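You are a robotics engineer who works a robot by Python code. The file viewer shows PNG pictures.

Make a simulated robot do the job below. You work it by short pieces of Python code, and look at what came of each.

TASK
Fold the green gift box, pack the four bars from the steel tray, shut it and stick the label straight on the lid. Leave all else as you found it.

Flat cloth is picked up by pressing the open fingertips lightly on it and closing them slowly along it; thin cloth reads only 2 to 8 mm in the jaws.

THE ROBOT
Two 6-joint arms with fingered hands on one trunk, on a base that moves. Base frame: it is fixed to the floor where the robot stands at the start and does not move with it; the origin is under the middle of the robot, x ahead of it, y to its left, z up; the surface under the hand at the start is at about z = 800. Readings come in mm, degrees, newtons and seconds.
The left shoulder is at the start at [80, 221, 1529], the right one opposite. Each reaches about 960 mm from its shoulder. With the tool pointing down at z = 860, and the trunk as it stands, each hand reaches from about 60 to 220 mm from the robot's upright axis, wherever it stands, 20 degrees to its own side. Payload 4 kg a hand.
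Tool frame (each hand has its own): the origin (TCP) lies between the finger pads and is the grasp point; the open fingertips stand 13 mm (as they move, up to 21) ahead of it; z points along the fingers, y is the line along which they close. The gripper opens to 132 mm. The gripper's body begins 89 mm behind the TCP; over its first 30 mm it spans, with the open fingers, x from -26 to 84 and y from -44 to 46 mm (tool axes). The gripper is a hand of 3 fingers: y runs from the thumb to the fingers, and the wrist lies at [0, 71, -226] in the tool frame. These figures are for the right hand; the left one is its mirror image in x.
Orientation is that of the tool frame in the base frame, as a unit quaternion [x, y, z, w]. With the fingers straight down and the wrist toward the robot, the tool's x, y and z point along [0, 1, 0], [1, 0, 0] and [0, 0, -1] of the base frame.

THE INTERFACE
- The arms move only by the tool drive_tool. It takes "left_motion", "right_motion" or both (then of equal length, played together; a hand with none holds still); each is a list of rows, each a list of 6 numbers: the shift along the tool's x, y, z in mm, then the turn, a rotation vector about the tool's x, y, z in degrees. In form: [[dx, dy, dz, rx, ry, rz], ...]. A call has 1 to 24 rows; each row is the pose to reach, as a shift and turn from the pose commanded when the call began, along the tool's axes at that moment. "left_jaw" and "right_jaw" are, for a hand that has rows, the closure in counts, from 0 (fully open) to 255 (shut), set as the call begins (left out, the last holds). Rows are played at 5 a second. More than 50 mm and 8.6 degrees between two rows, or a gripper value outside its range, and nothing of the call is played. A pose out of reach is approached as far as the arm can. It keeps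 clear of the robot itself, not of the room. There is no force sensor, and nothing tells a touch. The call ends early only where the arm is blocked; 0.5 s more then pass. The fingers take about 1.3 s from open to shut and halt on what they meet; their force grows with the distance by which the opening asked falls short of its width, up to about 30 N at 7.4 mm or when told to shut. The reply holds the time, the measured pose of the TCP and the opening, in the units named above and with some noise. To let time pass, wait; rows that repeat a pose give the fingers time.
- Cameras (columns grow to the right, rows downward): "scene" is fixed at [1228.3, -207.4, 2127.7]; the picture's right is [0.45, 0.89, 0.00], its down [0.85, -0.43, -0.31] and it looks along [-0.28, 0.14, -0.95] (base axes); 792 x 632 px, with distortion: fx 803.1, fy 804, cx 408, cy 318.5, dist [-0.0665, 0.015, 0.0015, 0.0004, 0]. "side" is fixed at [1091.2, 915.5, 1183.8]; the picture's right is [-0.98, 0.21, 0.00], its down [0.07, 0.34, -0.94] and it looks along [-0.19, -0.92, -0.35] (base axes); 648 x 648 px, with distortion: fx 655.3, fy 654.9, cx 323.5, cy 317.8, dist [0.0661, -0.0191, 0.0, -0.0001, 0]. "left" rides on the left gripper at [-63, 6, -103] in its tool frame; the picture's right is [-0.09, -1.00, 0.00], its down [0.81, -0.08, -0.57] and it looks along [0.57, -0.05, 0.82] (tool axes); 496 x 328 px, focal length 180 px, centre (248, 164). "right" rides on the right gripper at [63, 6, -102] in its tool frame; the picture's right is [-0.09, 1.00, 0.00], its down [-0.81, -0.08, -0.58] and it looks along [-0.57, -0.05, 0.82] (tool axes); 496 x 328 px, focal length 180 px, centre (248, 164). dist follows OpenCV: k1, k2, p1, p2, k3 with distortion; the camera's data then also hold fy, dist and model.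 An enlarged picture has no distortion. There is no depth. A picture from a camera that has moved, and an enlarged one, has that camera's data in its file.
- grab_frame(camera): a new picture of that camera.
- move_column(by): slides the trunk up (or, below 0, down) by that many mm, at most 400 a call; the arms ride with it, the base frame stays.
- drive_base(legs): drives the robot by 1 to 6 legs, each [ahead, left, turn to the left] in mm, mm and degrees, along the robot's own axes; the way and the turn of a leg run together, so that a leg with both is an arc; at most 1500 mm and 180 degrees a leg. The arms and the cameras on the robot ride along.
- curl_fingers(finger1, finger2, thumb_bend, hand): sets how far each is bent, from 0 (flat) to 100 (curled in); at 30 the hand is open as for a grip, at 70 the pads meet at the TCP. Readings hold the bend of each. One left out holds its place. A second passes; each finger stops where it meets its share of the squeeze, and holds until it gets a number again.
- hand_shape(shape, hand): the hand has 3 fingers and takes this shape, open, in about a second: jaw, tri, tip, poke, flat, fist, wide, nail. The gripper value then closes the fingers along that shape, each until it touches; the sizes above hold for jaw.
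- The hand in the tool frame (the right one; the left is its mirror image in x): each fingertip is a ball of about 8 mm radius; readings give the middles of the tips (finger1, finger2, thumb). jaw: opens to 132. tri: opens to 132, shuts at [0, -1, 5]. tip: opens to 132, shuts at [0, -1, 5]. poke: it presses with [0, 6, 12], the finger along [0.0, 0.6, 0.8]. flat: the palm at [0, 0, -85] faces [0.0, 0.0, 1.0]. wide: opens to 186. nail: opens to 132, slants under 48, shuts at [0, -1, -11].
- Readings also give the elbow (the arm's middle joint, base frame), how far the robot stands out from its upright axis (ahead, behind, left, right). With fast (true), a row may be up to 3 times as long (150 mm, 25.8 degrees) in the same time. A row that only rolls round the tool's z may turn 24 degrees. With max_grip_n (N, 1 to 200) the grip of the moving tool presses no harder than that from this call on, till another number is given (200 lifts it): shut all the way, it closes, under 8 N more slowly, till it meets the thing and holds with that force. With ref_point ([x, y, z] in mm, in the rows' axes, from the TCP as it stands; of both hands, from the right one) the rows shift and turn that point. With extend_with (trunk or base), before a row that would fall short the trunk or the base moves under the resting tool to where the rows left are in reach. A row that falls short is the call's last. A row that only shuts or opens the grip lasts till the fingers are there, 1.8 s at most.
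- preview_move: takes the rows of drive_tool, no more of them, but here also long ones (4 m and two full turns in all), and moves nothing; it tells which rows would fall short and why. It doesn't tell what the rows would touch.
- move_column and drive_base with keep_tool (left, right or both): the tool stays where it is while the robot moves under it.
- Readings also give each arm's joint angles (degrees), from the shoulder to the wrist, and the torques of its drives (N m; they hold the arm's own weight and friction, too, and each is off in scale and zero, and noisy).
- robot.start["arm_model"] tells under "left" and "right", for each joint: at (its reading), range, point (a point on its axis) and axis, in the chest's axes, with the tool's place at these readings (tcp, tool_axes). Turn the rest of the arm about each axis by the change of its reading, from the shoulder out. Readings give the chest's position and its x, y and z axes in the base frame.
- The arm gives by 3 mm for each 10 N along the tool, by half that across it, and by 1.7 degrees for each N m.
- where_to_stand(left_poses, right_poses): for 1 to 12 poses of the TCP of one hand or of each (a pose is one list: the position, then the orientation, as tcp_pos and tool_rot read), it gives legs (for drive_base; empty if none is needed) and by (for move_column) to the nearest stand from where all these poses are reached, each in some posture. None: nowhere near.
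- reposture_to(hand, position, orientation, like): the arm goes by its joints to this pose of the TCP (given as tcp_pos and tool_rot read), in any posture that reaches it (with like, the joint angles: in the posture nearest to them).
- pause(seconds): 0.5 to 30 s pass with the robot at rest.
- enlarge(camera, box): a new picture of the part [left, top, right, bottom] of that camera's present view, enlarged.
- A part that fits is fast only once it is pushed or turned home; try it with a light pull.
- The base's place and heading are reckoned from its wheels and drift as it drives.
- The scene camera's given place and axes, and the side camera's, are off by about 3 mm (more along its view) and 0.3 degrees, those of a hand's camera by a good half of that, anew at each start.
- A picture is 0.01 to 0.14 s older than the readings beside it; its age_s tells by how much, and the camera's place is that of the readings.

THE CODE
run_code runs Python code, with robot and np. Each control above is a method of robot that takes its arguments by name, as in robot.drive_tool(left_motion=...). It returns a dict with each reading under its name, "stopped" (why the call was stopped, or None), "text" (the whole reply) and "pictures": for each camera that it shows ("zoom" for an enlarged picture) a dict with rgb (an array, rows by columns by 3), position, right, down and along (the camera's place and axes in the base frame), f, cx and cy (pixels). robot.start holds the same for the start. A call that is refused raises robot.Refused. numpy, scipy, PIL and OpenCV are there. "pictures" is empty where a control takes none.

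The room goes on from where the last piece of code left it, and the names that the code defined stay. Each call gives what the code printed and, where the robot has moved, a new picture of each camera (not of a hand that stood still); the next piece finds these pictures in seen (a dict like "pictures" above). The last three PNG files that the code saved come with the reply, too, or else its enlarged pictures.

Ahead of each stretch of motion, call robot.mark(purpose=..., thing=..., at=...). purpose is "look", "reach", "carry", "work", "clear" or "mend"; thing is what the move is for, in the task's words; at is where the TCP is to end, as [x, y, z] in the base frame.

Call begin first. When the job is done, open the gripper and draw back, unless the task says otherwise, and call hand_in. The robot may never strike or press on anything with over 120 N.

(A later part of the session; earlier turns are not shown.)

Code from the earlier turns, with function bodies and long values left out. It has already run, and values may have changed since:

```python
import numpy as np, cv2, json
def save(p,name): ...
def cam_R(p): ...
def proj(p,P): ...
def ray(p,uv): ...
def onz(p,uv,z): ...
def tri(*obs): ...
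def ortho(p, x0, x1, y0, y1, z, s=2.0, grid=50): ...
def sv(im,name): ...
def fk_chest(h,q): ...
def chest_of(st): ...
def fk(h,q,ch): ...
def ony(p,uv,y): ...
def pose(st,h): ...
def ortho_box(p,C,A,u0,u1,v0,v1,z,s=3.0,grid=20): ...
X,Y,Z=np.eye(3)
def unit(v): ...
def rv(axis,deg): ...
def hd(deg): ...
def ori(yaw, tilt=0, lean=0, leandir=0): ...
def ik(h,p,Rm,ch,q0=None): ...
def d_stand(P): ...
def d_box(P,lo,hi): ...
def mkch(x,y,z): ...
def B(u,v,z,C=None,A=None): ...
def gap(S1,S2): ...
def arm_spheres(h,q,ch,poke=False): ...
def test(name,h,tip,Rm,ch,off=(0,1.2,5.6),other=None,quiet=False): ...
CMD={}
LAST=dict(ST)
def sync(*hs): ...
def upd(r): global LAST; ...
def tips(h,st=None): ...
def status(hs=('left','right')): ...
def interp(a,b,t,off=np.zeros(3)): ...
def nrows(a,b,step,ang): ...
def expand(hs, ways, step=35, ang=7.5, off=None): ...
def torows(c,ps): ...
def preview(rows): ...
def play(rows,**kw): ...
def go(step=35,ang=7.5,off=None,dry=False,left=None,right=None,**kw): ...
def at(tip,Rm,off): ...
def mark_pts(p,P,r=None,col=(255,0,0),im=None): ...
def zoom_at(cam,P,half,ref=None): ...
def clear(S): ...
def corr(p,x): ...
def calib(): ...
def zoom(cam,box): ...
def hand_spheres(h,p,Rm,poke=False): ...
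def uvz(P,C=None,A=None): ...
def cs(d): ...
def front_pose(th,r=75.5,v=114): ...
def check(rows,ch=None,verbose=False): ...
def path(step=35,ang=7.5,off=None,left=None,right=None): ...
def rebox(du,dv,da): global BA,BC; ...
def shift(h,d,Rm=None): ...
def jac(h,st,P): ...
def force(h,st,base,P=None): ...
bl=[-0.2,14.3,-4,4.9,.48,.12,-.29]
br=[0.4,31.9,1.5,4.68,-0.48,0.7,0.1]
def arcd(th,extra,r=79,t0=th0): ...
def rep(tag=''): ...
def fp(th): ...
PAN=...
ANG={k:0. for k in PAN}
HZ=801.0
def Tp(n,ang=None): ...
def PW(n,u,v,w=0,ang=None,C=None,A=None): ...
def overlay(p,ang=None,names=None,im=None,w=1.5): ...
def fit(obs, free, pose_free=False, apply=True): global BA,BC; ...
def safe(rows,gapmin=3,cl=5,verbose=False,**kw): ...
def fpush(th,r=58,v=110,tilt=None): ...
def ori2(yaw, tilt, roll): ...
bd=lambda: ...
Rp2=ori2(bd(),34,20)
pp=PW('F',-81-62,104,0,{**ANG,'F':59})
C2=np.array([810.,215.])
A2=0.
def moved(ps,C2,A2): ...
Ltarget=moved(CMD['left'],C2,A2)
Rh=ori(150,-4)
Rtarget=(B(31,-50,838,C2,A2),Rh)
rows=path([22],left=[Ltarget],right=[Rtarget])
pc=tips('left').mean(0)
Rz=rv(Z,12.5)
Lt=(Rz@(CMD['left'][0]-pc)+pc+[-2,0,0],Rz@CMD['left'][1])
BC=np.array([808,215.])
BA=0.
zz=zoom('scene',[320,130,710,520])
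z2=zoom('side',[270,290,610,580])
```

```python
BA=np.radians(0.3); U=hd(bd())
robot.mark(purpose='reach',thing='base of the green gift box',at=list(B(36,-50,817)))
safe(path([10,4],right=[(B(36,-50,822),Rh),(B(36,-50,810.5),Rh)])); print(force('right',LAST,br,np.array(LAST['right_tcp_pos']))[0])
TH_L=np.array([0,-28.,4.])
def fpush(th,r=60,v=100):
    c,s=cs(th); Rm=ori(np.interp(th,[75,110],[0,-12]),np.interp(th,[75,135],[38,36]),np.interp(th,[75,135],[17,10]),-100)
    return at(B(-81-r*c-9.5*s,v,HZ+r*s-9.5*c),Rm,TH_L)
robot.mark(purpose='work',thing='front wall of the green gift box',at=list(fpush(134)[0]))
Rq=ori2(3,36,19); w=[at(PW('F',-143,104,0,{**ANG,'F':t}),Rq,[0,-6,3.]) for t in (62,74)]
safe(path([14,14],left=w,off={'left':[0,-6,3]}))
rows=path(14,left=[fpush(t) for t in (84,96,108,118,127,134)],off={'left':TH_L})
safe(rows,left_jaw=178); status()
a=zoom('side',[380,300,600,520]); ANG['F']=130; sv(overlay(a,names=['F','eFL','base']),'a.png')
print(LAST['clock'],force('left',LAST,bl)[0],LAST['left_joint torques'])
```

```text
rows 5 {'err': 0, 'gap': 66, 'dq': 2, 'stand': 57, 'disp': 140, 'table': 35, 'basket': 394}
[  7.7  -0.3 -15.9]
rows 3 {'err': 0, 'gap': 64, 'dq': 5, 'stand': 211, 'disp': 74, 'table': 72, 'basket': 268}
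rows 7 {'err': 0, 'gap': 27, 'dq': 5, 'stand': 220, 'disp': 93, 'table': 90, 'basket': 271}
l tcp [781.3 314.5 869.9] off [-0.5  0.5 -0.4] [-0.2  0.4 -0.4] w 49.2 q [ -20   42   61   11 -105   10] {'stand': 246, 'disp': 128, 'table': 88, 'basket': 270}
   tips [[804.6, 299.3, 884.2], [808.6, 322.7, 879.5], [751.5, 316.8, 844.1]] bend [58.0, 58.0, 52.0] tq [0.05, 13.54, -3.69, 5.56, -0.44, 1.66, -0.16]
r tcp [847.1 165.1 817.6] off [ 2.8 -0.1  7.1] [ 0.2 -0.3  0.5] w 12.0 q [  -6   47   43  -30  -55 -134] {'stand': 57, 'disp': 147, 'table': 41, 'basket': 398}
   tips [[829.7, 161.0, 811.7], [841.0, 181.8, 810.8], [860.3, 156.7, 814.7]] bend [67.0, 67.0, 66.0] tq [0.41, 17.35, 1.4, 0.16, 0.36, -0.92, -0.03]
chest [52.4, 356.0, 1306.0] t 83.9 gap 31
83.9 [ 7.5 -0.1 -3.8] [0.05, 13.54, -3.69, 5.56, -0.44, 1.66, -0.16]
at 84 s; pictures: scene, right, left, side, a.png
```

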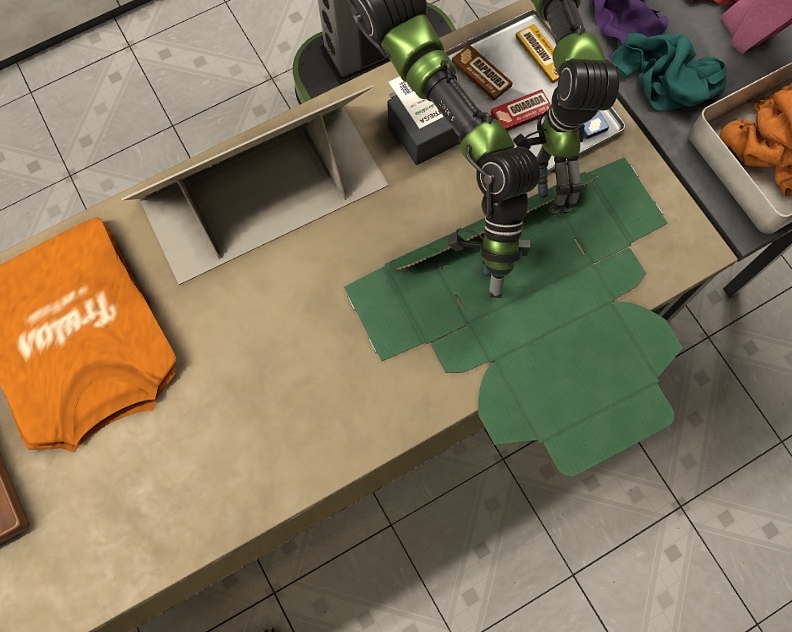

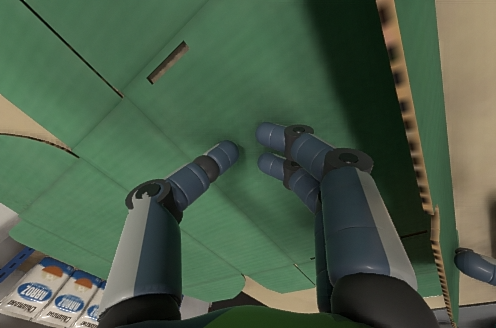

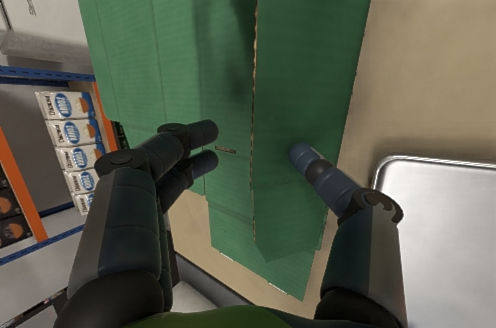

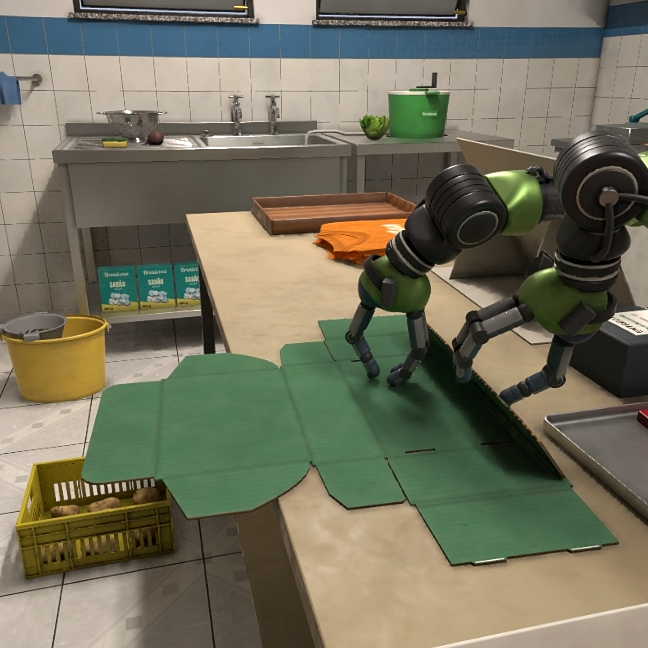

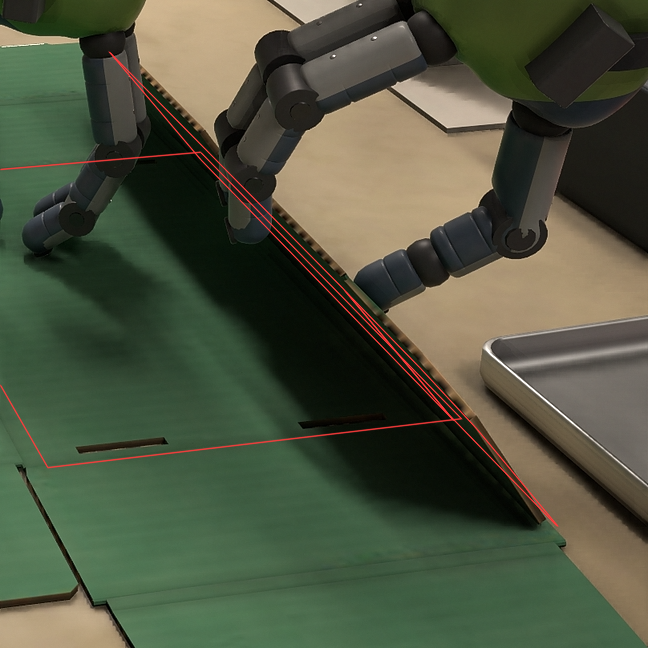

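```python
zz=zoom('scene',[320,130,710,520])
sv(ortho_box(zz,BC,BA,-110,180,-305,305,802.5,2.0),'c.png')
fit([(a,(566,543),'oL',-82.5,207,1.5),(a,(92,602),'oL',82.5,207,1.5),(a,(470,417),'eFL',-143,202,1.5),(a,(345,280),'F',-160,124.5,1.5),(zz,(119,252),'iR',-75.5,-290.3,1.5)],['F'],True,apply=False)
print(LAST['left_fingertips'])
```

```text
{'F': np.float64(124.2)} [ 4.2  0.2 -1.1] res [-0.6  0.5  0.5 -0.4  0.3  1.3 -0.1 -1.  -0.3  0.1]
[[-12.3, 28.3, 5.4], [11.9, 27.2, 5.0], [0.6, -39.3, 3.7]]
at 86 s; pictures: c.png
```

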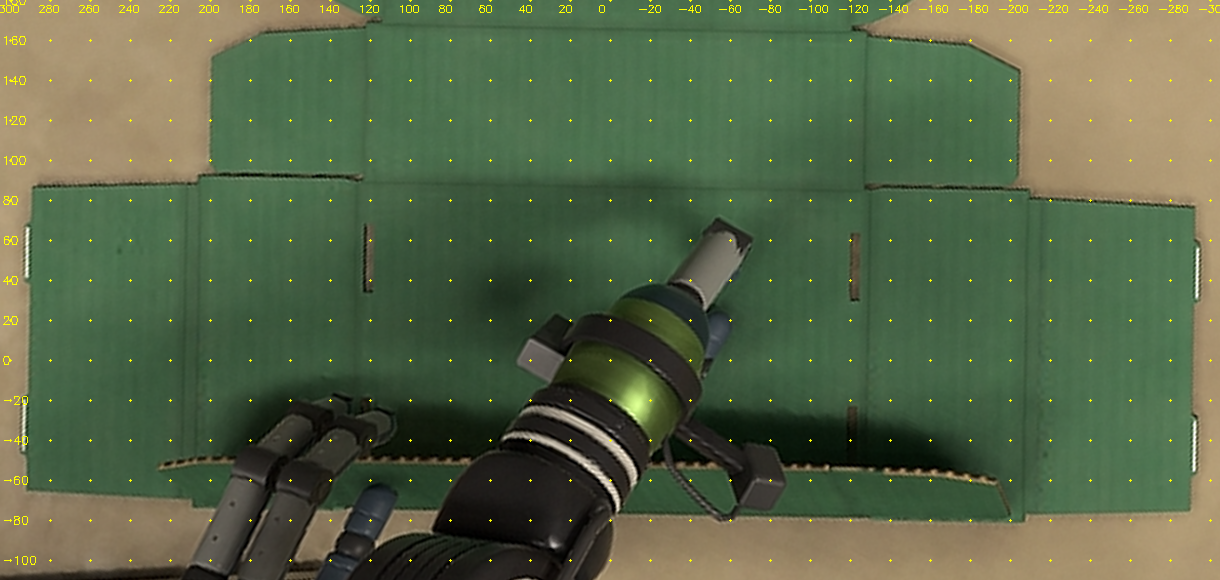

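```python
rebox(6,-0.3,-1.1); U=hd(bd())
print(uvz(tips('left')[2]),uvz(tips('right')))
robot.mark(purpose='work',thing='front wall of the green gift box',at=list(CMD['left'][0]+U*8-Z*9))
play(path(4,left=[shift('left',U*8-Z*9)],right=[shift('right',[0,0,-2])]))
for t in (0.5,2,4,6,6):
    upd(robot.pause(seconds=t)); F=force('left',LAST,bl)[0]; print(LAST['clock'],F,round(np.linalg.norm(F),1),LAST['left_joint torques'][5],uvz(tips('left')[2]))
a=zoom('side',[380,300,600,520]); ANG['F']=134; sv(overlay(a,names=['F','eFL','base']),'a.png')
```

```text
box [814.  214.7] -0.8000000000000002
[-63.9 101.2 844.1] [[ 16.4 -53.5 811.7]
 [ 27.5 -32.5 810.8]
 [ 47.1 -57.4 814.7]]
87.9 [11.2 -1.6 -9.9] 15.0 2.32 [-57.5 101.6 841.1]
90.0 [10.4 -1.3 -9.5] 14.1 2.14 [-57.1 101.6 840.5]
94.0 [ 9.8 -0.9 -7.9] 12.6 2.03 [-54.9  99.8 840.4]
100.1 [ 9.4 -1.2 -7.9] 12.3 1.97 [-54.7  99.9 840.6]
106.2 [ 10.5  -2.5 -10.2] 14.9 2.2 [-54.8  99.9 840.5]
at 106 s; pictures: scene, left, side, a.png
```

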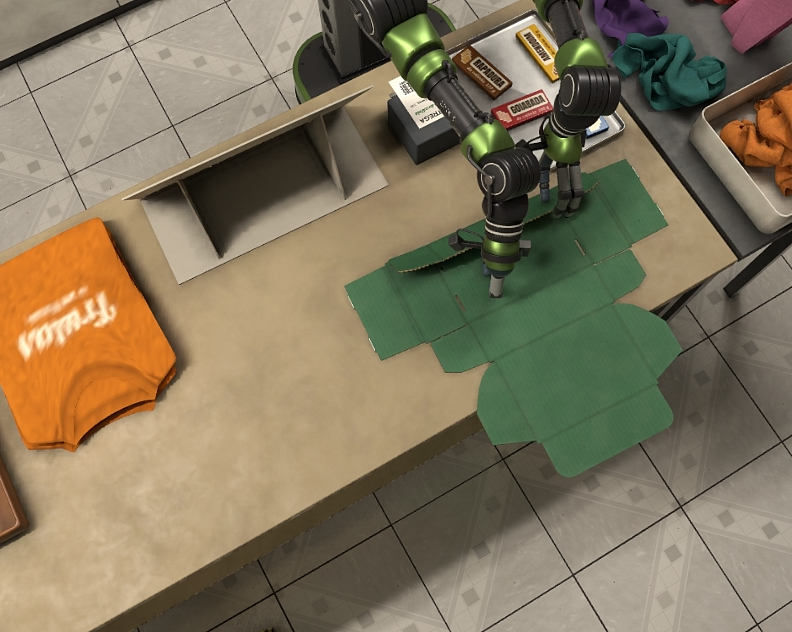

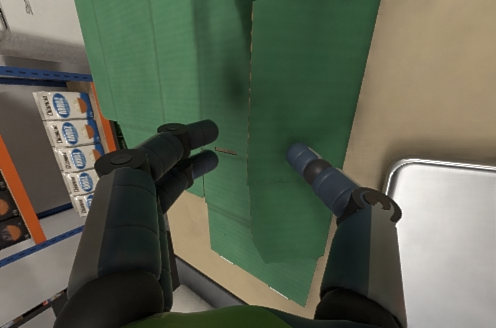

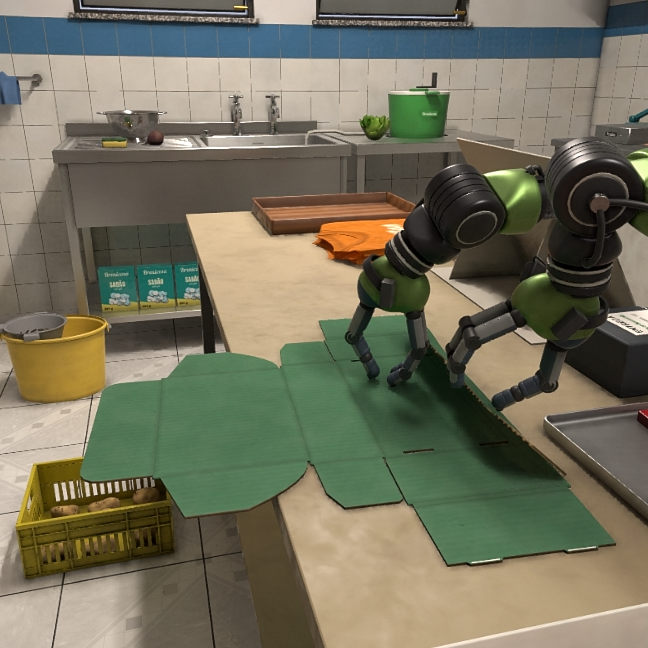

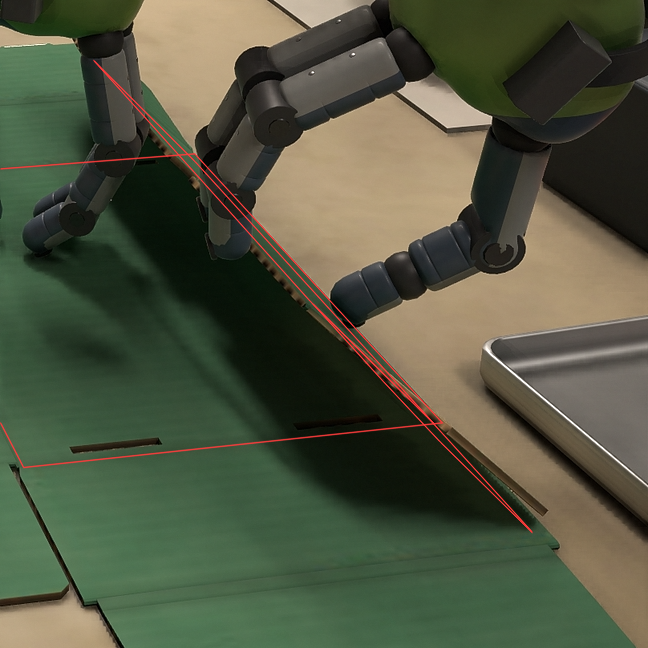

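```python
fit([(a,(558,546),'oL',-82.5,207,1.5),(a,(84,602),'oL',82.5,207,1.5),(a,(318,322),'F',-160,124.5,1.5)],['F'],True,apply=False)
rebox(2,0,-0.4)
TH_L=np.array([0,-30.,4.]); Rc=CMD['left'][1]
w=[at(B(-72,101,858),Rc,TH_L),at(B(-98,104,872),ori(-12,42,10,-100),TH_L),at(B(-112,115,900),ori(-16,50,10,-100),TH_L)]
robot.mark(purpose='clear',thing='front wall of the green gift box',at=list(w[-1][0]))
safe(path(14,left=w,off={'left':TH_L})); status()
a=zoom('side',[380,300,600,520]); ANG['F']=85; sv(overlay(a,names=['F','eFL','base']),'a.png')
```

```text
{'F': np.float64(137.5)} [-6.5  2.4 -2. ] res [ 2.4  2.6  0.4 -0.8 -3.  -2.9]
box [816.  214.7] -1.2000000000000002
rows 8 {'err': 0, 'gap': 31, 'dq': 5, 'stand': 216, 'disp': 111, 'table': 90, 'basket': 271}
l tcp [723.  329.2 924.8] off [ 0.2 -2.7 -0.7] [-0.1 -0.  -0.1] w 38.9 q [ -21   25   95    9 -107    9] {'stand': 215, 'disp': 119, 'table': 101, 'basket': 272}
   tips [[741.6, 314.6, 945.3], [747.3, 337.6, 940.5], [706.7, 328.8, 899.9]] bend [58.0, 58.0, 58.0] tq [0.51, 10.15, -3.88, 4.7, 0.24, 0.69, -0.32]
r tcp [846.8 164.7 818.5] off [ 2.5 -0.5 10. ] [ 0.4 -0.1  0.5] w 11.7 q [  -6   48   42  -30  -55 -134] {'stand': 56, 'disp': 151, 'table': 41, 'basket': 398}
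   tips [[829.4, 160.6, 812.6], [840.7, 181.4, 811.7], [860.0, 156.3, 815.6]] bend [66.0, 66.0, 66.0] tq [0.24, 14.71, 1.83, -0.86, 0.37, -0.05, 0.28]
chest [53.0, 355.9, 1306.3] t 109.6 gap 62
at 110 s; pictures: scene, left, side, a.png
```

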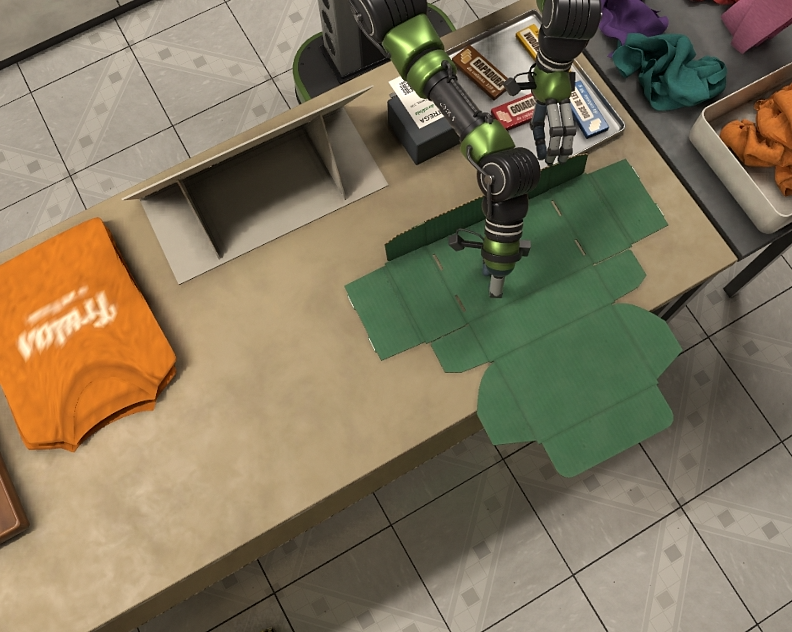

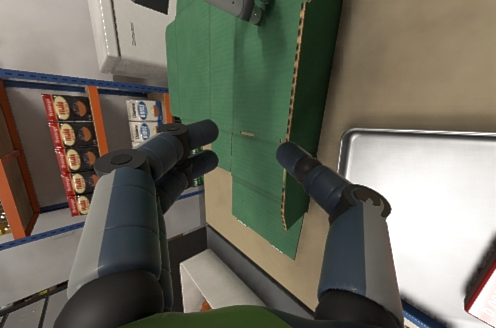

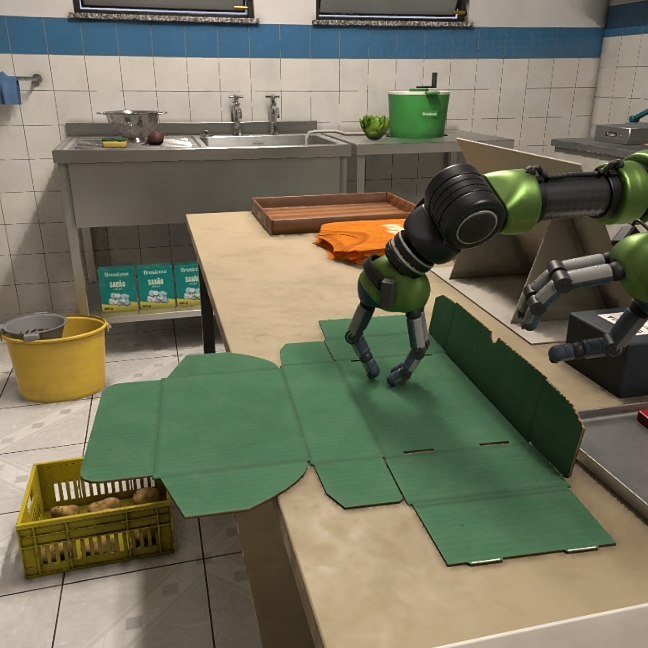

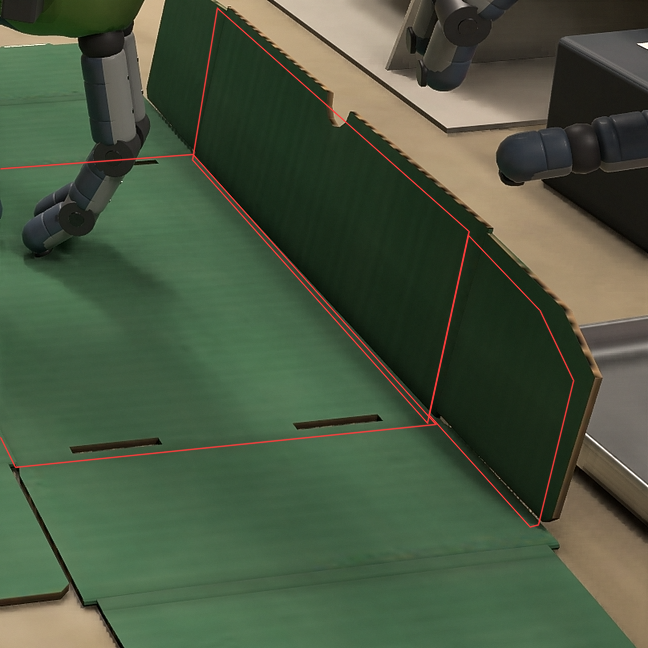

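```python
zz=zoom('scene',[320,130,710,520]); z2=zoom('side',[290,280,630,590])
sv(ortho_box(zz,BC,BA,-110,180,-305,305,802.5,2.0),'c.png'); sv(ortho_box(z2,BC,BA,-110,180,-5,305,802.5,3.0,10),'b.png')
fit([(a,(487,231),'F',-160,124.5,1.5),(a,(594,378),'eFL',-143,202,1.5),(a,(228,8),'F',-160,-124.5,1.5),(a,(558,546),'oL',-82.5,207,1.5),(a,(84,602),'oL',82.5,207,1.5),(a,(70,449),'base',60,119.3,1.5),(a,(379,415),'base',-60,119.3,1.5)],['F','eFL'],True,apply=False)
```

```text
{'F': np.float64(81.4), 'eFL': np.float64(-0.8)} [-1.5  0.4  0.3] res [-0.1 -0.2 -0.   0.4  0.1 -0.1 -0.3 -0.3  0.5 -0.2  0.2 -0.1 -0.4  0.7]
at 110 s; pictures: c.png, b.png
```

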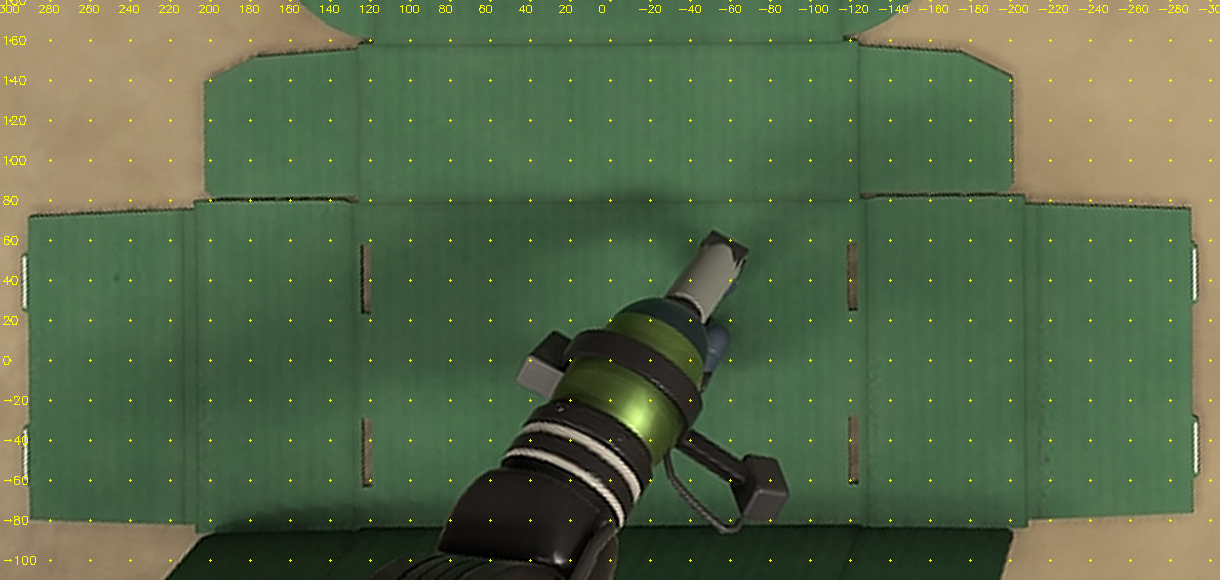

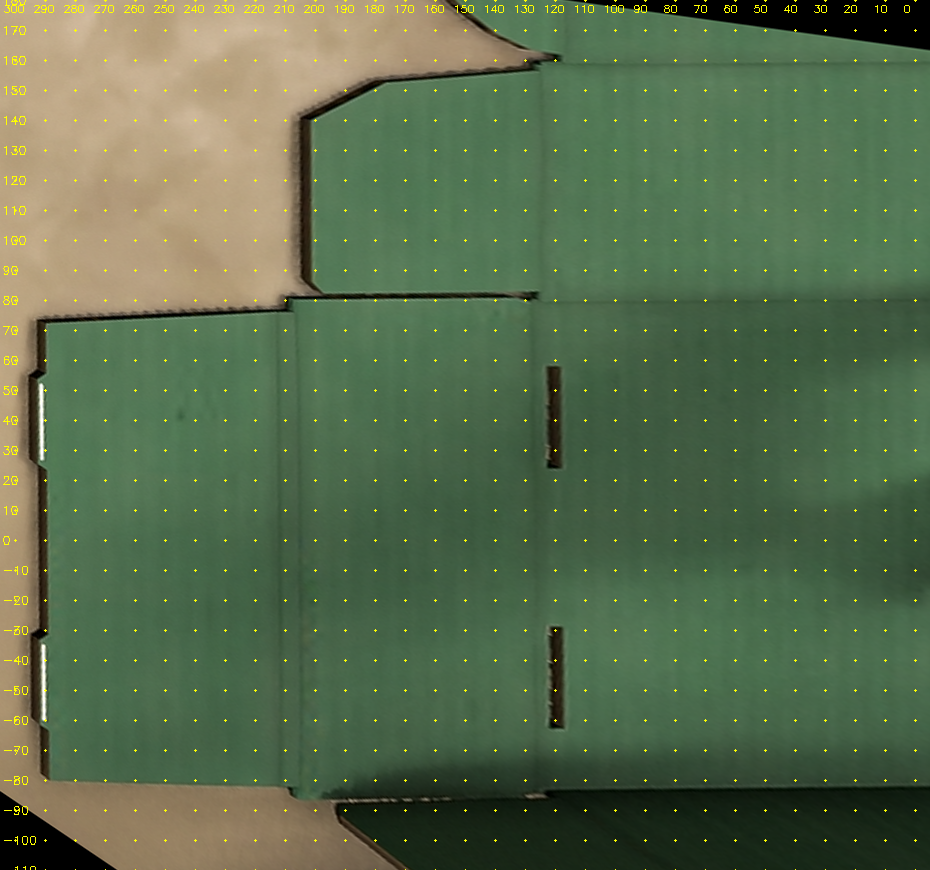

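```python
rebox(-2,0,0.35); ANG['F']=81.4; U=hd(bd()); V=hd(bd()+90)
from matplotlib.path import Path as MP
```

```text
box [814.  214.7] -0.8500000000000001
Traceback (most recent call last):
  File "code52", line 3, in <module>
    from matplotlib.path import Path as MP
ModuleNotFoundError: No module named 'matplotlib'
at 110 s; pictures: none, as the robot has not moved
```

```python
def seg(a,b,r,n): a,b=np.array(a,float),np.array(b,float); return [(a+(b-a)*t,r) for t in np.linspace(0,1,n)]
FK_T={30:((-61,-49),(-75,4)),41:((-58,-50),(-57.5,4.6)),48:((-58,-49),(-45.7,4.2)),60:((-56,-42),(-25.5,3.8)),70:((-42,-39),(-9,4)),74:((-39,-39),(0,0))}
FK_F={30:((59.5,-49),(70,-16),(74,5)),50:((52,-44),(48,-13),(40,5)),70:((42,-42),(23,-11),(8.4,5.3)),79:((38,-41),(13,-14),(-6.8,-6)),90:((33,-41),(1,-21),(-19,-27))}
def itp(D,b):
    ks=sorted(D); A_=np.array([D[k] for k in ks],float); return np.array([[np.interp(b,ks,A_[:,i,j]) for j in range(2)] for i in range(A_.shape[1])])
def hand_model(h,tb,fb):
    sx=1 if h=='right' else -1; j2,tp=itp(FK_T,tb); M={}
    M['thumb']=seg((0,*tp),(0,*j2),8.5,6)+[(np.array([0,*j2]),11.5)]+seg((0,*j2),(0,-33,-87),10,4)[1:]
    a,b,c=itp(FK_F,fb); M['fing']=[]
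    for x in (-12,12): M['fing']+=seg((x,*c),(x,*b),8.5,2)+seg((x,*b),(x,*a),10,3)+seg((x,*a),(x,32,-88),10,4)[1:]
    M['body']=[(np.array(c,float),r) for c,r in (((0,14,-115),30),((0,-22,-115),30),((0,-4,-117),31),((0,-33,-146),20),((0,15,-155),33),((0,45,-195),36),((0,71,-226),50),((-sx*34,0,-118),16))]
    M['cam']=[(np.array(c,float),r) for c,r in (((sx*66,6,-106),20),((sx*42,6,-108),9))]
    return M
def pdist(n,P,ang=None):
    # distance from points to the panel's slab, and the signed height over its mid plane (inner side +)
    Rm,t=Tp(n,ang); q=uvz(np.atleast_2d(P)); q[:,2]-=HZ; q=(q-t)@Rm; poly=np.array(PAN[n][3],np.float32)
    e=np.array([max(0,-cv2.pointPolygonTest(poly,(float(a),float(b)),True)) for a,b in q[:,:2]])
    return np.hypot(e,np.maximum(np.abs(q[:,2])-1.5,0)),q[:,2],e
def hand_vs_box(h,ps,tb,fb,ang=None,names=None,thr=8):
    p,Rm=ps; out={}
    for k,L in hand_model(h,tb,fb).items():
        P=np.array([c for c,r in L])@Rm.T+p; r=np.array([r for c,r in L])
        t=(P[:,2]-r).min()-799.5
        if t<thr: out[k+'/table']=int(round(t))
        for n in names or PAN:
            d=(pdist(n,P,ang)[0]-r).min()
            if d<thr: out[k+'/'+n]=int(round(d))
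    return out
def forced(n,h,ps,tb,ang):
    p,Rm=ps; L=hand_model(h,tb,90)['thumb']; P=np.array([c for c,r in L])@Rm.T+p; r=np.array([r for c,r in L])
    for ph in range(0,100,3):
        d,w,e=pdist(n,P,{**ang,n:ph})
        if not np.any(((e<1)&(w>-r-1.5))|(d<r-0.5)): return ph
    return 99
def ori3(yaw,tilt,roll):
    # roll about the tool's own z; positive swings y_tool toward the right of the heading
    R0=ori(yaw,tilt); return rv(R0[:,2],roll)@R0
TB=45; TH_L=np.array([0,-50.7,4.4])
ch=(np.array([54,356,1150.]),chest_of(LAST)[1]); q0=[-10,60,0,40,0,-60,-60]
def ev(name,tip,Rm,ang,ch,tb=TB,fb=90,off=None,h='left',q0=q0,flap='eKL'):
    ps=at(tip,Rm,TH_L if off is None else off); q,e=ik(h,*ps,ch,q0); S=arm_spheres(h,q,ch)
    print(f'{name:9s} e{e:4.1f}',np.round(q[[0,1,3,4,5,6]]).astype(int),'w',np.round(S[0][0]).astype(int),list(clear(S).values()),'forced',forced(flap,h,ps,tb,ang) if flap else '',hand_vs_box(h,ps,tb,fb,ang,thr=5)); return ps
print(np.round(ori3(-63,83,30),2))
ev('scoop',B(106,204,811),ori3(-62,64,14),ANG,ch)
for th,u,v,z,yaw,tilt,roll in ((2,115,185,811,-63,72,16),(6,130,150,812,-63,80,18),(15,143,113,812,-63,80,18),(15,143,113,812,-60,82,25),(15,143,113,812,-68,82,35)):
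    ev('in %d'%v,B(u,v,z),ori3(yaw,tilt,roll),{**ANG,'K':th},ch)
```

```text
[[ 0.8 -0.4  0.5]
 [ 0.3 -0.3 -0.9]
 [ 0.5  0.9 -0.1]]
scoop     e 0.0 [ -3  62  35  16 -77 -68] w [ 824  540 1019] [418, 266, 56, 94] forced 0 {'thumb/table': 3, 'thumb/eKL': 0}
in 185    e 0.0 [ -3  60  36  24 -71 -73] w [818 546 994] [421, 263, 41, 84] forced 18 {'thumb/table': 3, 'thumb/eKL': -1}
in 150    e 0.0 [ -4  61  29  32 -60 -77] w [818 530 966] [413, 258, 27, 75] forced 36 {'thumb/table': 4, 'thumb/eKL': -4}
in 113    e 5.7 [ -7  70  12  32 -50 -79] w [823 491 967] [393, 257, 28, 109] forced 99 {'thumb/table': 4, 'thumb/K': -6, 'thumb/eKL': -10}
in 113    e 0.0 [ -8  59  32  28 -52 -75] w [807 484 954] [391, 231, 22, 109] forced 99 {'thumb/table': 2, 'thumb/K': -6, 'thumb/eKL': -11}
in 113    e 0.0 [ -7  62  24  36 -46 -96] w [813 498 943] [397, 243, 15, 92] forced 99 {'thumb/table': 3, 'thumb/K': -6, 'thumb/eKL': -12}
at 110 s; pictures: none, as the robot has not moved
```

```python
TH_R=np.array([0,-75,4.])
def kpos(th,r,v):
    c,s=cs(th); return B(81+r*c+9.7*s,v,HZ+r*s-9.7*c)
for cz in (1170,1245):
    ch=(np.array([54,356,cz*1.]),chest_of(LAST)[1]); print('chest',cz)
    for tl in (20,5):
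        ev('R %d'%tl,B(-15,-55,811),ori(165,tl),ANG,ch,30,30,TH_R,'right',[0,40,0,60,0,-60,-150],None)
    if cz==1170:
        ev('scoop',B(106,204,811),ori3(-60,64,16),ANG,ch)
        for th,u,v,z,yaw,tilt,roll in ((2,115,185,811,-60,72,18),(7,130,150,812,-60,80,22),(19,143,115,812,-60,82,27),(19,143,115,812,-60,86,32),(19,143,115,812,-65,84,40)):
            ev('in %d'%v,B(u,v,z),ori3(yaw,tilt,roll),{**ANG,'K':th},ch)
        L=((30,64,110,-62,82,35),(45,66,108,-66,82,50),(60,68,106,-72,80,62),(75,70,106,-78,78,72))
    else: L=((60,68,106,-70,80,65),(75,70,106,-76,78,75),(90,70,106,-82,76,85),(110,70,106,-88,75,90),(125,70,106,-92,72,90),(142,70,106,-95,68,90))
    for th,r,v,yaw,tilt,roll in L: ev('K %d'%th,kpos(th,r,v),ori3(yaw,tilt,roll),{**ANG,'K':th},ch,q0=[-10,60,0,40,40,-50,-120])
```

```text
chest 1170
R 20      e 0.0 [  -3   46   75   -6 -102 -164] w [ 741  175 1077] [29, 7, 54, 439] forced  {'thumb/table': 3, 'thumb/base': 0}
R 5       e 0.0 [  -6   35   90  -12  -93 -163] w [ 676  192 1053] [45, -19, 2, 418] forced  {'thumb/table': 3, 'thumb/base': 0}
scoop     e 0.0 [ -4  59  38  15 -75 -68] w [ 816  535 1018] [417, 265, 55, 96] forced 0 {'thumb/table': 3, 'thumb/eKL': 0}
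in 185    e 0.0 [ -4  56  40  22 -68 -70] w [807 538 993] [418, 259, 41, 89] forced 18 {'thumb/table': 3, 'thumb/eKL': -1}
in 150    e 0.0 [ -5  56  36  28 -57 -75] w [803 519 964] [409, 249, 26, 82] forced 36 {'thumb/table': 4, 'thumb/eKL': -5}
in 115    e 0.0 [ -8  59  29  29 -47 -78] w [804 484 952] [392, 236, 21, 108] forced 99 {'thumb/table': 2, 'thumb/K': -2, 'thumb/eKL': -12}
in 115    e 0.0 [ -8  54  34  32 -43 -83] w [791 488 932] [394, 229, 12, 98] forced 60 {'thumb/table': -1, 'thumb/K': -1, 'thumb/eKL': -9}
in 115    e 0.0 [ -7  55  31  36 -41 -96] w [795 493 929] [396, 234, 4, 92] forced 69 {'thumb/table': 1, 'thumb/K': -1, 'thumb/eKL': -10, 'cam/oL': 2}
K 30      e 0.0 [ -9  55  37  27 -47 -83] w [794 479 956] [390, 227, 27, 114] forced 99 {'thumb/K': -3, 'thumb/eKL': -10}
K 45      e 0.0 [ -9  49  47  29 -43 -96] w [776 481 951] [392, 220, 21, 110] forced 99 {'thumb/K': -4, 'thumb/eKL': -8}
K 60      e 0.0 [  -8   47   51   36  -42 -114] w [769 492 952] [396, 223, 22, 101] forced 99 {'thumb/K': -4, 'thumb/lid': 4, 'thumb/eKL': -10}
K 75      e 0.0 [  -7   46   54   45  -43 -132] w [765 507 952] [390, 229, 24, 88] forced 99 {'thumb/K': -2, 'thumb/lid': 2, 'thumb/eKL': -9, 'thumb/dL': 3}
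chest 1245
R 20      e 0.0 [  -3   42   70   -6  -92 -163] w [ 741  175 1077] [36, 59, 78, 439] forced  {'thumb/table': 3, 'thumb/base': 0}
R 5       e 0.0 [  -6   30   85  -12  -83 -161] w [ 676  192 1053] [56, 33, 27, 418] forced  {'thumb/table': 3, 'thumb/base': 0}
K 60      e 0.0 [  -9   47   38   47  -28 -129] w [760 486 946] [394, 225, 18, 106] forced 99 {'thumb/K': -5, 'thumb/lid': 4, 'thumb/eKL': -8}
K 75      e 0.0 [  -7   45   42   59  -32 -151] w [757 503 946] [388, 236, 20, 92] forced 99 {'thumb/K': -3, 'thumb/lid': 1, 'thumb/eKL': -9, 'thumb/dL': 3}
K 90      e 1.2 [  -5   44   42   71  -36 -172] w [754 520 939] [387, 226, 19, 76] forced 24 {'thumb/K': 0, 'thumb/lid': 2, 'thumb/eKL': -1, 'thumb/dL': 3}
K 110     e15.1 [  -5   40   51   68  -43 -172] w [740 531 945] [376, 205, 23, 67] forced 0 {'thumb/K': 0, 'thumb/lid': 4, 'thumb/eKL': 3, 'fing/dL': 5}
K 125     e15.7 [  -4   39   53   65  -47 -172] w [737 536 950] [372, 195, 23, 64] forced 0 {'thumb/K': 0, 'thumb/lid': 4, 'fing/dL': -6}
K 142     e15.9 [  -4   38   56   61  -51 -172] w [732 536 953] [369, 184, 20, 65] forced 0 {'thumb/K': 0, 'thumb/lid': 4, 'fing/lid': 3, 'fing/dL': -7}
at 110 s; pictures: none, as the robot has not moved
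```

```python
def forced(n,h,ps,tb,ang):
    p,Rm=ps; L=hand_model(h,tb,90)['thumb']; P=np.array([c for c,r in L])@Rm.T+p; r=np.array([r for c,r in L])
    Rk,t=Tp(PAN[n][0],ang); q=uvz(P); q[:,2]-=HZ; q=(q-t)@Rk; best=0
    for (u,v,w),rr in zip(q,r):
        d=np.hypot(abs(v)-124.5,w)
        if 80<u<165 and abs(v)>138 and d<78+rr*.5: best=max(best,np.degrees(np.arctan2(w,abs(v)-124.5)+np.arcsin(min(1,(rr+1.5)/d))))
    return int(best)
TO=np.array([0,-75.,4.]); ch=(np.array([54,356,1175.]),chest_of(LAST)[1])
ev('scoop',B(110,204,811),ori3(-62,85,15),ANG,ch,30,30,TO)
for th,u,v,z,yaw,tilt,roll in ((2,120,185,811.5,-62,92,16),(6,136,152,812,-63,99,18),(11,143,135,812,-64,101,20),(18,148,116,812,-64,101,22),(18,148,116,812,-68,101,27)):
    ev('in %d'%v,B(u,v,z),ori3(yaw,tilt,roll),{**ANG,'K':th},ch,30,30,TO)
for th,r,v,yaw,tilt,roll in ((30,68,112,-70,98,32),(45,70,110,-76,94,45),(60,70,110,-82,90,55),(75,70,110,-86,86,62),(85,70,110,-88,84,66)):
    ev('K %d'%th,kpos(th,r,v),ori3(yaw,tilt,roll),{**ANG,'K':th},ch,30,30,TO,q0=[-10,60,0,40,40,-50,-120])
```

```text
scoop     e 0.0 [  1  51  45  37 -67 -76] w [791 590 972] [444, 275, 40, 40] forced 14 {'thumb/table': 3, 'thumb/eKL': 0}
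in 185    e 0.0 [  1  51  41  45 -60 -82] w [791 586 944] [442, 273, 24, 18] forced 17 {'thumb/table': 4, 'thumb/eKL': -1}
in 152    e 0.0 [ -1  57  25  59 -50 -96] w [799 566 914] [432, 269, 5, 23] forced 31 {'thumb/table': 4, 'thumb/eKL': -5}
in 135    e 3.0 [  -3   62   12   67  -45 -107] w [799 551 905] [424, 263, 1, 39] forced 32 {'thumb/table': 4, 'thumb/K': 2, 'thumb/eKL': -8, 'body/table': 3, 'body/iL': 0}
in 116    e 4.7 [  -4   62   12   68  -42 -108] w [798 529 904] [413, 255, 1, 61] forced 29 {'thumb/table': 4, 'thumb/K': -2, 'thumb/eKL': -12, 'body/table': 2, 'body/iL': -1}
in 116    e 8.5 [  -4   62   12   70  -42 -115] w [797 533 902] [415, 256, 2, 57] forced 27 {'thumb/table': 3, 'thumb/K': -2, 'thumb/eKL': -12, 'body/table': 1, 'body/sL': 4, 'body/iL': -2}
K 30      e 0.3 [  -4   63   12   67  -42 -119] w [803 528 918] [412, 259, 19, 63] forced 39 {'thumb/K': -4, 'thumb/eKL': -8}
K 45      e 0.0 [  -5   54   33   59  -46 -119] w [795 527 931] [413, 251, 26, 65] forced 51 {'thumb/K': -4, 'thumb/lid': 4, 'thumb/eKL': -8}
K 60      e 0.0 [  -4   51   40   59  -49 -129] w [789 534 941] [400, 249, 28, 62] forced 48 {'thumb/K': -4, 'thumb/lid': 2, 'thumb/eKL': -8}
K 75      e 0.0 [  -4   48   48   57  -52 -134] w [779 538 951] [388, 242, 33, 62] forced 43 {'thumb/K': -4, 'thumb/lid': 1, 'thumb/eKL': -8, 'thumb/dL': 4}
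K 85      e 0.0 [  -4   46   52   57  -53 -138] w [771 541 954] [382, 231, 33, 61] forced 37 {'thumb/K': -4, 'thumb/lid': 1, 'thumb/eKL': -8, 'thumb/dL': 2}
at 110 s; pictures: none, as the robot has not moved
```

```python
print(BC,BA,ANG)
status()
```

```text
[814.  214.7] -0.014835298641951803 {'base': 0.0, 'F': 81.4, 'K': 0.0, 'lid': 0.0, 'tuck': 0.0, 'eFL': 0.0, 'eKL': 0.0, 'oL': 0.0, 'sL': 0.0, 'iL': 0.0, 'dL': 0.0, 'eFR': 0.0, 'eKR': 0.0, 'oR': 0.0, 'sR': 0.0, 'iR': 0.0, 'dR': 0.0}
l tcp [723.  329.2 924.8] off [ 0.2 -2.7 -0.7] [-0.1 -0.  -0.1] w 38.9 q [ -21   25   95    9 -107    9] {'stand': 215, 'disp': 119, 'table': 101, 'basket': 272}
   tips [[741.6, 314.6, 945.3], [747.3, 337.6, 940.5], [706.7, 328.8, 899.9]] bend [58.0, 58.0, 58.0] tq [0.51, 10.15, -3.88, 4.7, 0.24, 0.69, -0.32]
r tcp [846.8 164.7 818.5] off [ 2.5 -0.5 10. ] [ 0.4 -0.1  0.5] w 11.7 q [  -6   48   42  -30  -55 -134] {'stand': 56, 'disp': 151, 'table': 41, 'basket': 398}
   tips [[829.4, 160.6, 812.6], [840.7, 181.4, 811.7], [860.0, 156.3, 815.6]] bend [66.0, 66.0, 66.0] tq [0.24, 14.71, 1.83, -0.86, 0.37, -0.05, 0.28]
chest [53.0, 355.9, 1306.3] t 109.6 gap 62
at 110 s; pictures: none, as the robot has not moved
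```

```python
print(PAN)
ps=zoom('scene',[320,130,710,520]); pd=zoom('side',[150,200,648,648])
from PIL import Image
Image.fromarray(overlay(ps)).save('a.png'); Image.fromarray(overlay(pd)).save('b.png')
g=robot.grab_frame(camera='scene')['pictures']['scene']; Image.fromarray(np.asarray(g['rgb']).astype(np.uint8)).save('c.png')
```

```text
{'base': (None, None, None, [(-81, -128), (81, -128), (81, 128), (-81, 128)]), 'F': ('base', (-81, 0), (-1, 0), [(-81, -124.5), (-160, -124.5), (-160, 124.5), (-81, 124.5)]), 'K': ('base', (81, 0), (1, 0), [(81, -124.5), (160, -124.5), (160, 124.5), (81, 124.5)]), 'lid': ('K', (160, 0), (1, 0), [(160, -116.5), (320, -116.5), (320, 116.5), (160, 116.5)]), 'tuck': ('lid', (320, 0), (1, 0), [(320, -112), (376, -112), (387, -107), (392, -96), (392, 96), (387, 107), (376, 112), (320, 112)]), 'eFL': ('F', (0, 124.5), (0, 1), [(-84.5, 124.5), (-84.5, 198), (-88, 202), (-143, 202), (-155, 176), (-158.5, 124.5)]), 'eKL': ('K', (0, 124.5), (0, 1), [(84.5, 124.5), (84.5, 198), (88, 202), (143, 202), (155, 176), (158.5, 124.5)]), 'oL': ('base', (0, 128), (0, 1), [(-82.5, 128), (-82.5, 207), (82.5, 207), (82.5, 128)]), 'sL': ('oL', (0, 207), (0, 1), [(-78.5, 207), (-78.5, 213.3), (78.5, 213.3), (78.5, 207)]), 'iL': ('sL', (0, 213.3), (0, 1), [(-78.5, 213.3), (-75.5, 290.3), (-57, 290.3), (-57, 293.5), (-29, 293.5), (-29, 290.3), (29, 290.3), (29, 293.5), (57, 293.5), (57, 290.3), (75.5, 290.3), (78.5, 213.3)]), 'dL': ('lid', (0, 116.5), (0, 1), [(163, 116.5), (164, 124), (170, 141), (185, 159), (200, 169), (231, 186), (289, 186), (313, 116.5)]), 'eFR': ('F', (0, -124.5), (0, -1), [(-84.5, -124.5), (-84.5, -198), (-88, -202), (-143, -202), (-155, -176), (-158.5, -124.5)]), 'eKR': ('K', (0, -124.5), (0, -1), [(84.5, -124.5), (84.5, -198), (88, -202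), (143, -202), (155, -176), (158.5, -124.5)]), 'oR': ('base', (0, -128), (0, -1), [(-82.5, -128), (-82.5, -207), (82.5, -207), (82.5, -128)]), 'sR': ('oR', (0, -207), (0, -1), [(-78.5, -207), (-78.5, -213.3), (78.5, -213.3), (78.5, -207)]), 'iR': ('sR', (0, -213.3), (0, -1), [(-78.5, -213.3), (-75.5, -290.3), (-57, -290.3), (-57, -293.5), (-29, -293.5), (-29, -290.3), (29, -290.3), (29, -293.5), (57, -293.5), (57, -290.3), (75.5, -290.3), (78.5, -213.3)]), 'dR': ('lid', (0, -116.5), (0, -1), [(163, -116.5), (164, -124), (170, -141), (185, -159), (200, -169), (231, -186), (289, -186), (313, -116.5)])}
at 110 s; pictures: a.png, b.png, c.png
```

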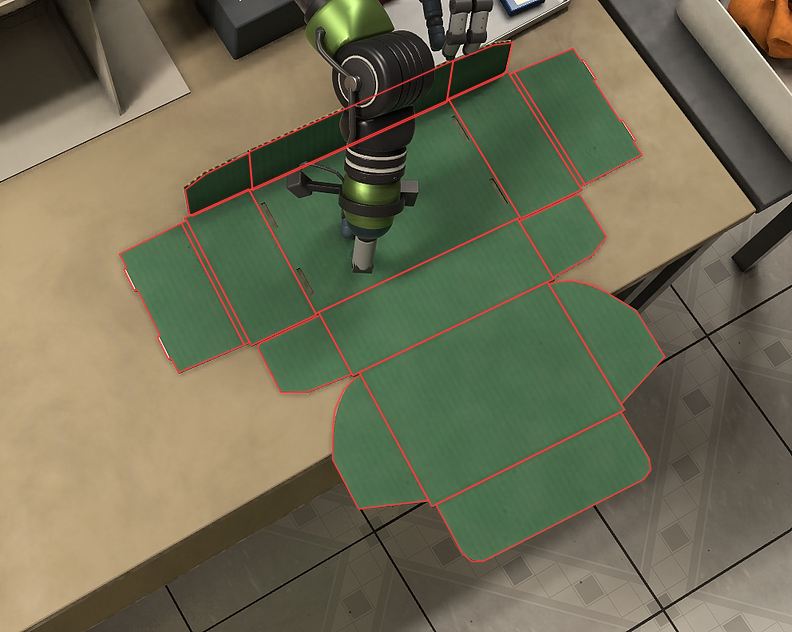

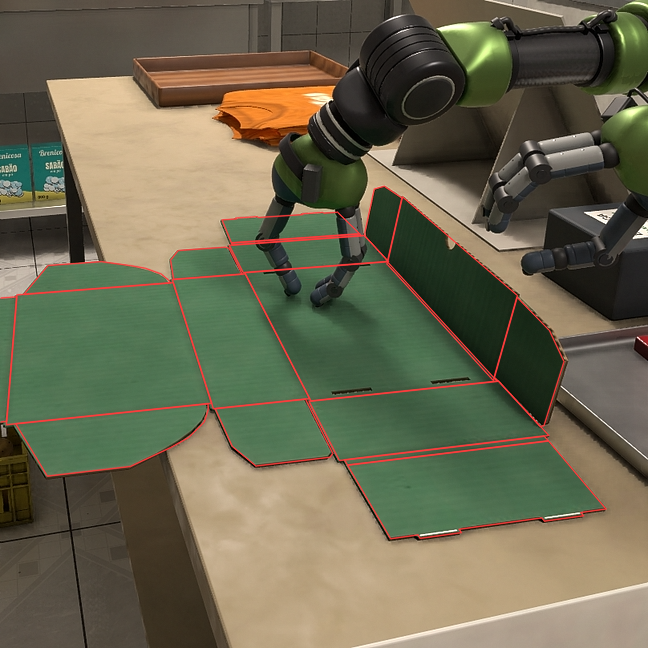

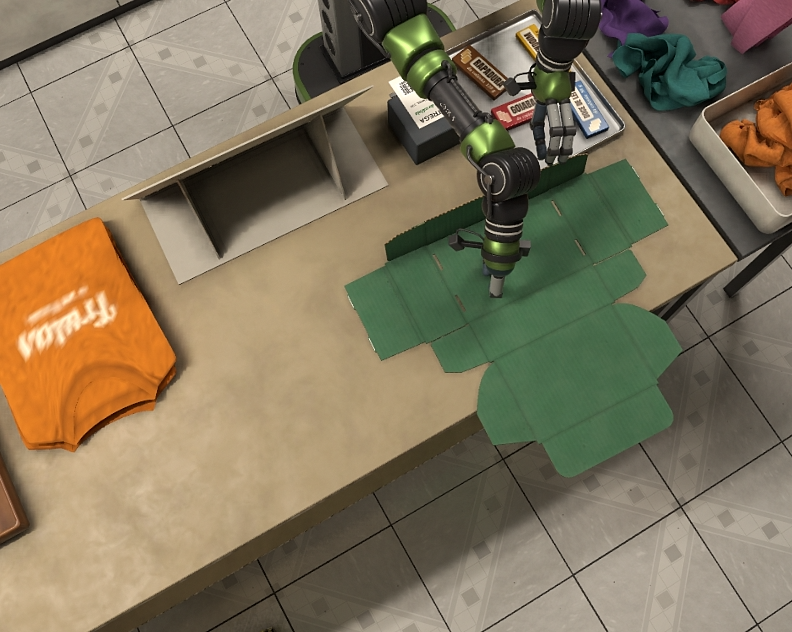

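```python
ch0=chest_of(LAST)
def chz(z): 
    c,A=chest_of(LAST); return (np.array([c[0],c[1],z]),A)
qR=np.array(LAST['right_joint angles'],float); qL=np.array(LAST['left_joint angles'],float)
for z in (1306,1245,1190,1175):
    for u,t in ((-15,20),(-15,25),(-10,22),(-20,28)):
        ev(f'R{z} {u} {t}',B(u,-55,811),ori(165,t),ANG,chz(z),tb=30,fb=30,off=TO,h='right',q0=qR,flap=None)
```

```text
R1306 -15 20 e 0.0 [  -3   40   63   -6  -84 -162] w [ 741  175 1077] [44, 112, 78, 439] forced  {'thumb/table': 3, 'thumb/base': 0}
R1306 -15 25 e 0.0 [  -3   44   55   -5  -85 -162] w [ 763  169 1081] [37, 122, 85, 441] forced  {'thumb/table': 3, 'thumb/base': 0}
R1306 -10 22 e 0.0 [  -3   42   58   -6  -84 -162] w [ 755  172 1079] [40, 121, 81, 440] forced  {'thumb/table': 3, 'thumb/base': 0}
R1306 -20 28 e 0.0 [  -2   46   52   -4  -87 -162] w [ 772  165 1083] [33, 123, 89, 443] forced  {'thumb/table': 3, 'thumb/base': 0}
R1245 -15 20 e 0.0 [  -3   42   69   -6  -92 -163] w [ 741  175 1077] [36, 60, 78, 439] forced  {'thumb/table': 3, 'thumb/base': 0}
R1245 -15 25 e 0.0 [  -3   46   62   -5  -94 -163] w [ 763  169 1081] [31, 82, 85, 441] forced  {'thumb/table': 3, 'thumb/base': 0}
R1245 -10 22 e 0.0 [  -3   44   65   -6  -92 -163] w [ 755  172 1079] [34, 73, 81, 440] forced  {'thumb/table': 3, 'thumb/base': 0}
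R1245 -20 28 e 0.0 [  -2   48   59   -4  -96 -163] w [ 772  165 1083] [29, 91, 89, 443] forced  {'thumb/table': 3, 'thumb/base': 0}
R1190 -15 20 e 0.0 [  -3   45   73   -6  -99 -163] w [ 741  175 1077] [32, 20, 67, 439] forced  {'thumb/table': 3, 'thumb/base': 0}
R1190 -15 25 e 0.0 [  -3   49   66   -5 -101 -163] w [ 763  169 1081] [27, 41, 85, 441] forced  {'thumb/table': 3, 'thumb/base': 0}
R1190 -10 22 e 0.0 [  -3   47   69   -6  -99 -163] w [ 755  172 1079] [30, 33, 80, 440] forced  {'thumb/table': 3, 'thumb/base': 0}
R1190 -20 28 e 0.0 [  -2   50   63   -4 -102 -163] w [ 772  165 1083] [25, 50, 89, 443] forced  {'thumb/table': 3, 'thumb/base': 0}
R1175 -15 20 e 0.0 [  -3   46   74   -6 -101 -164] w [ 741  175 1077] [30, 11, 58, 439] forced  {'thumb/table': 3, 'thumb/base': 0}
R1175 -15 25 e 0.0 [  -3   50   67   -5 -103 -164] w [ 763  169 1081] [25, 32, 79, 441] forced  {'thumb/table': 3, 'thumb/base': 0}
R1175 -10 22 e 0.0 [  -3   48   70   -6 -101 -164] w [ 755  172 1079] [28, 23, 70, 440] forced  {'thumb/table': 3, 'thumb/base': 0}
R1175 -20 28 e 0.0 [  -2   51   64   -4 -104 -164] w [ 772  165 1083] [23, 40, 87, 443] forced  {'thumb/table': 3, 'thumb/base': 0}
at 110 s; pictures: none, as the robot has not moved
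```

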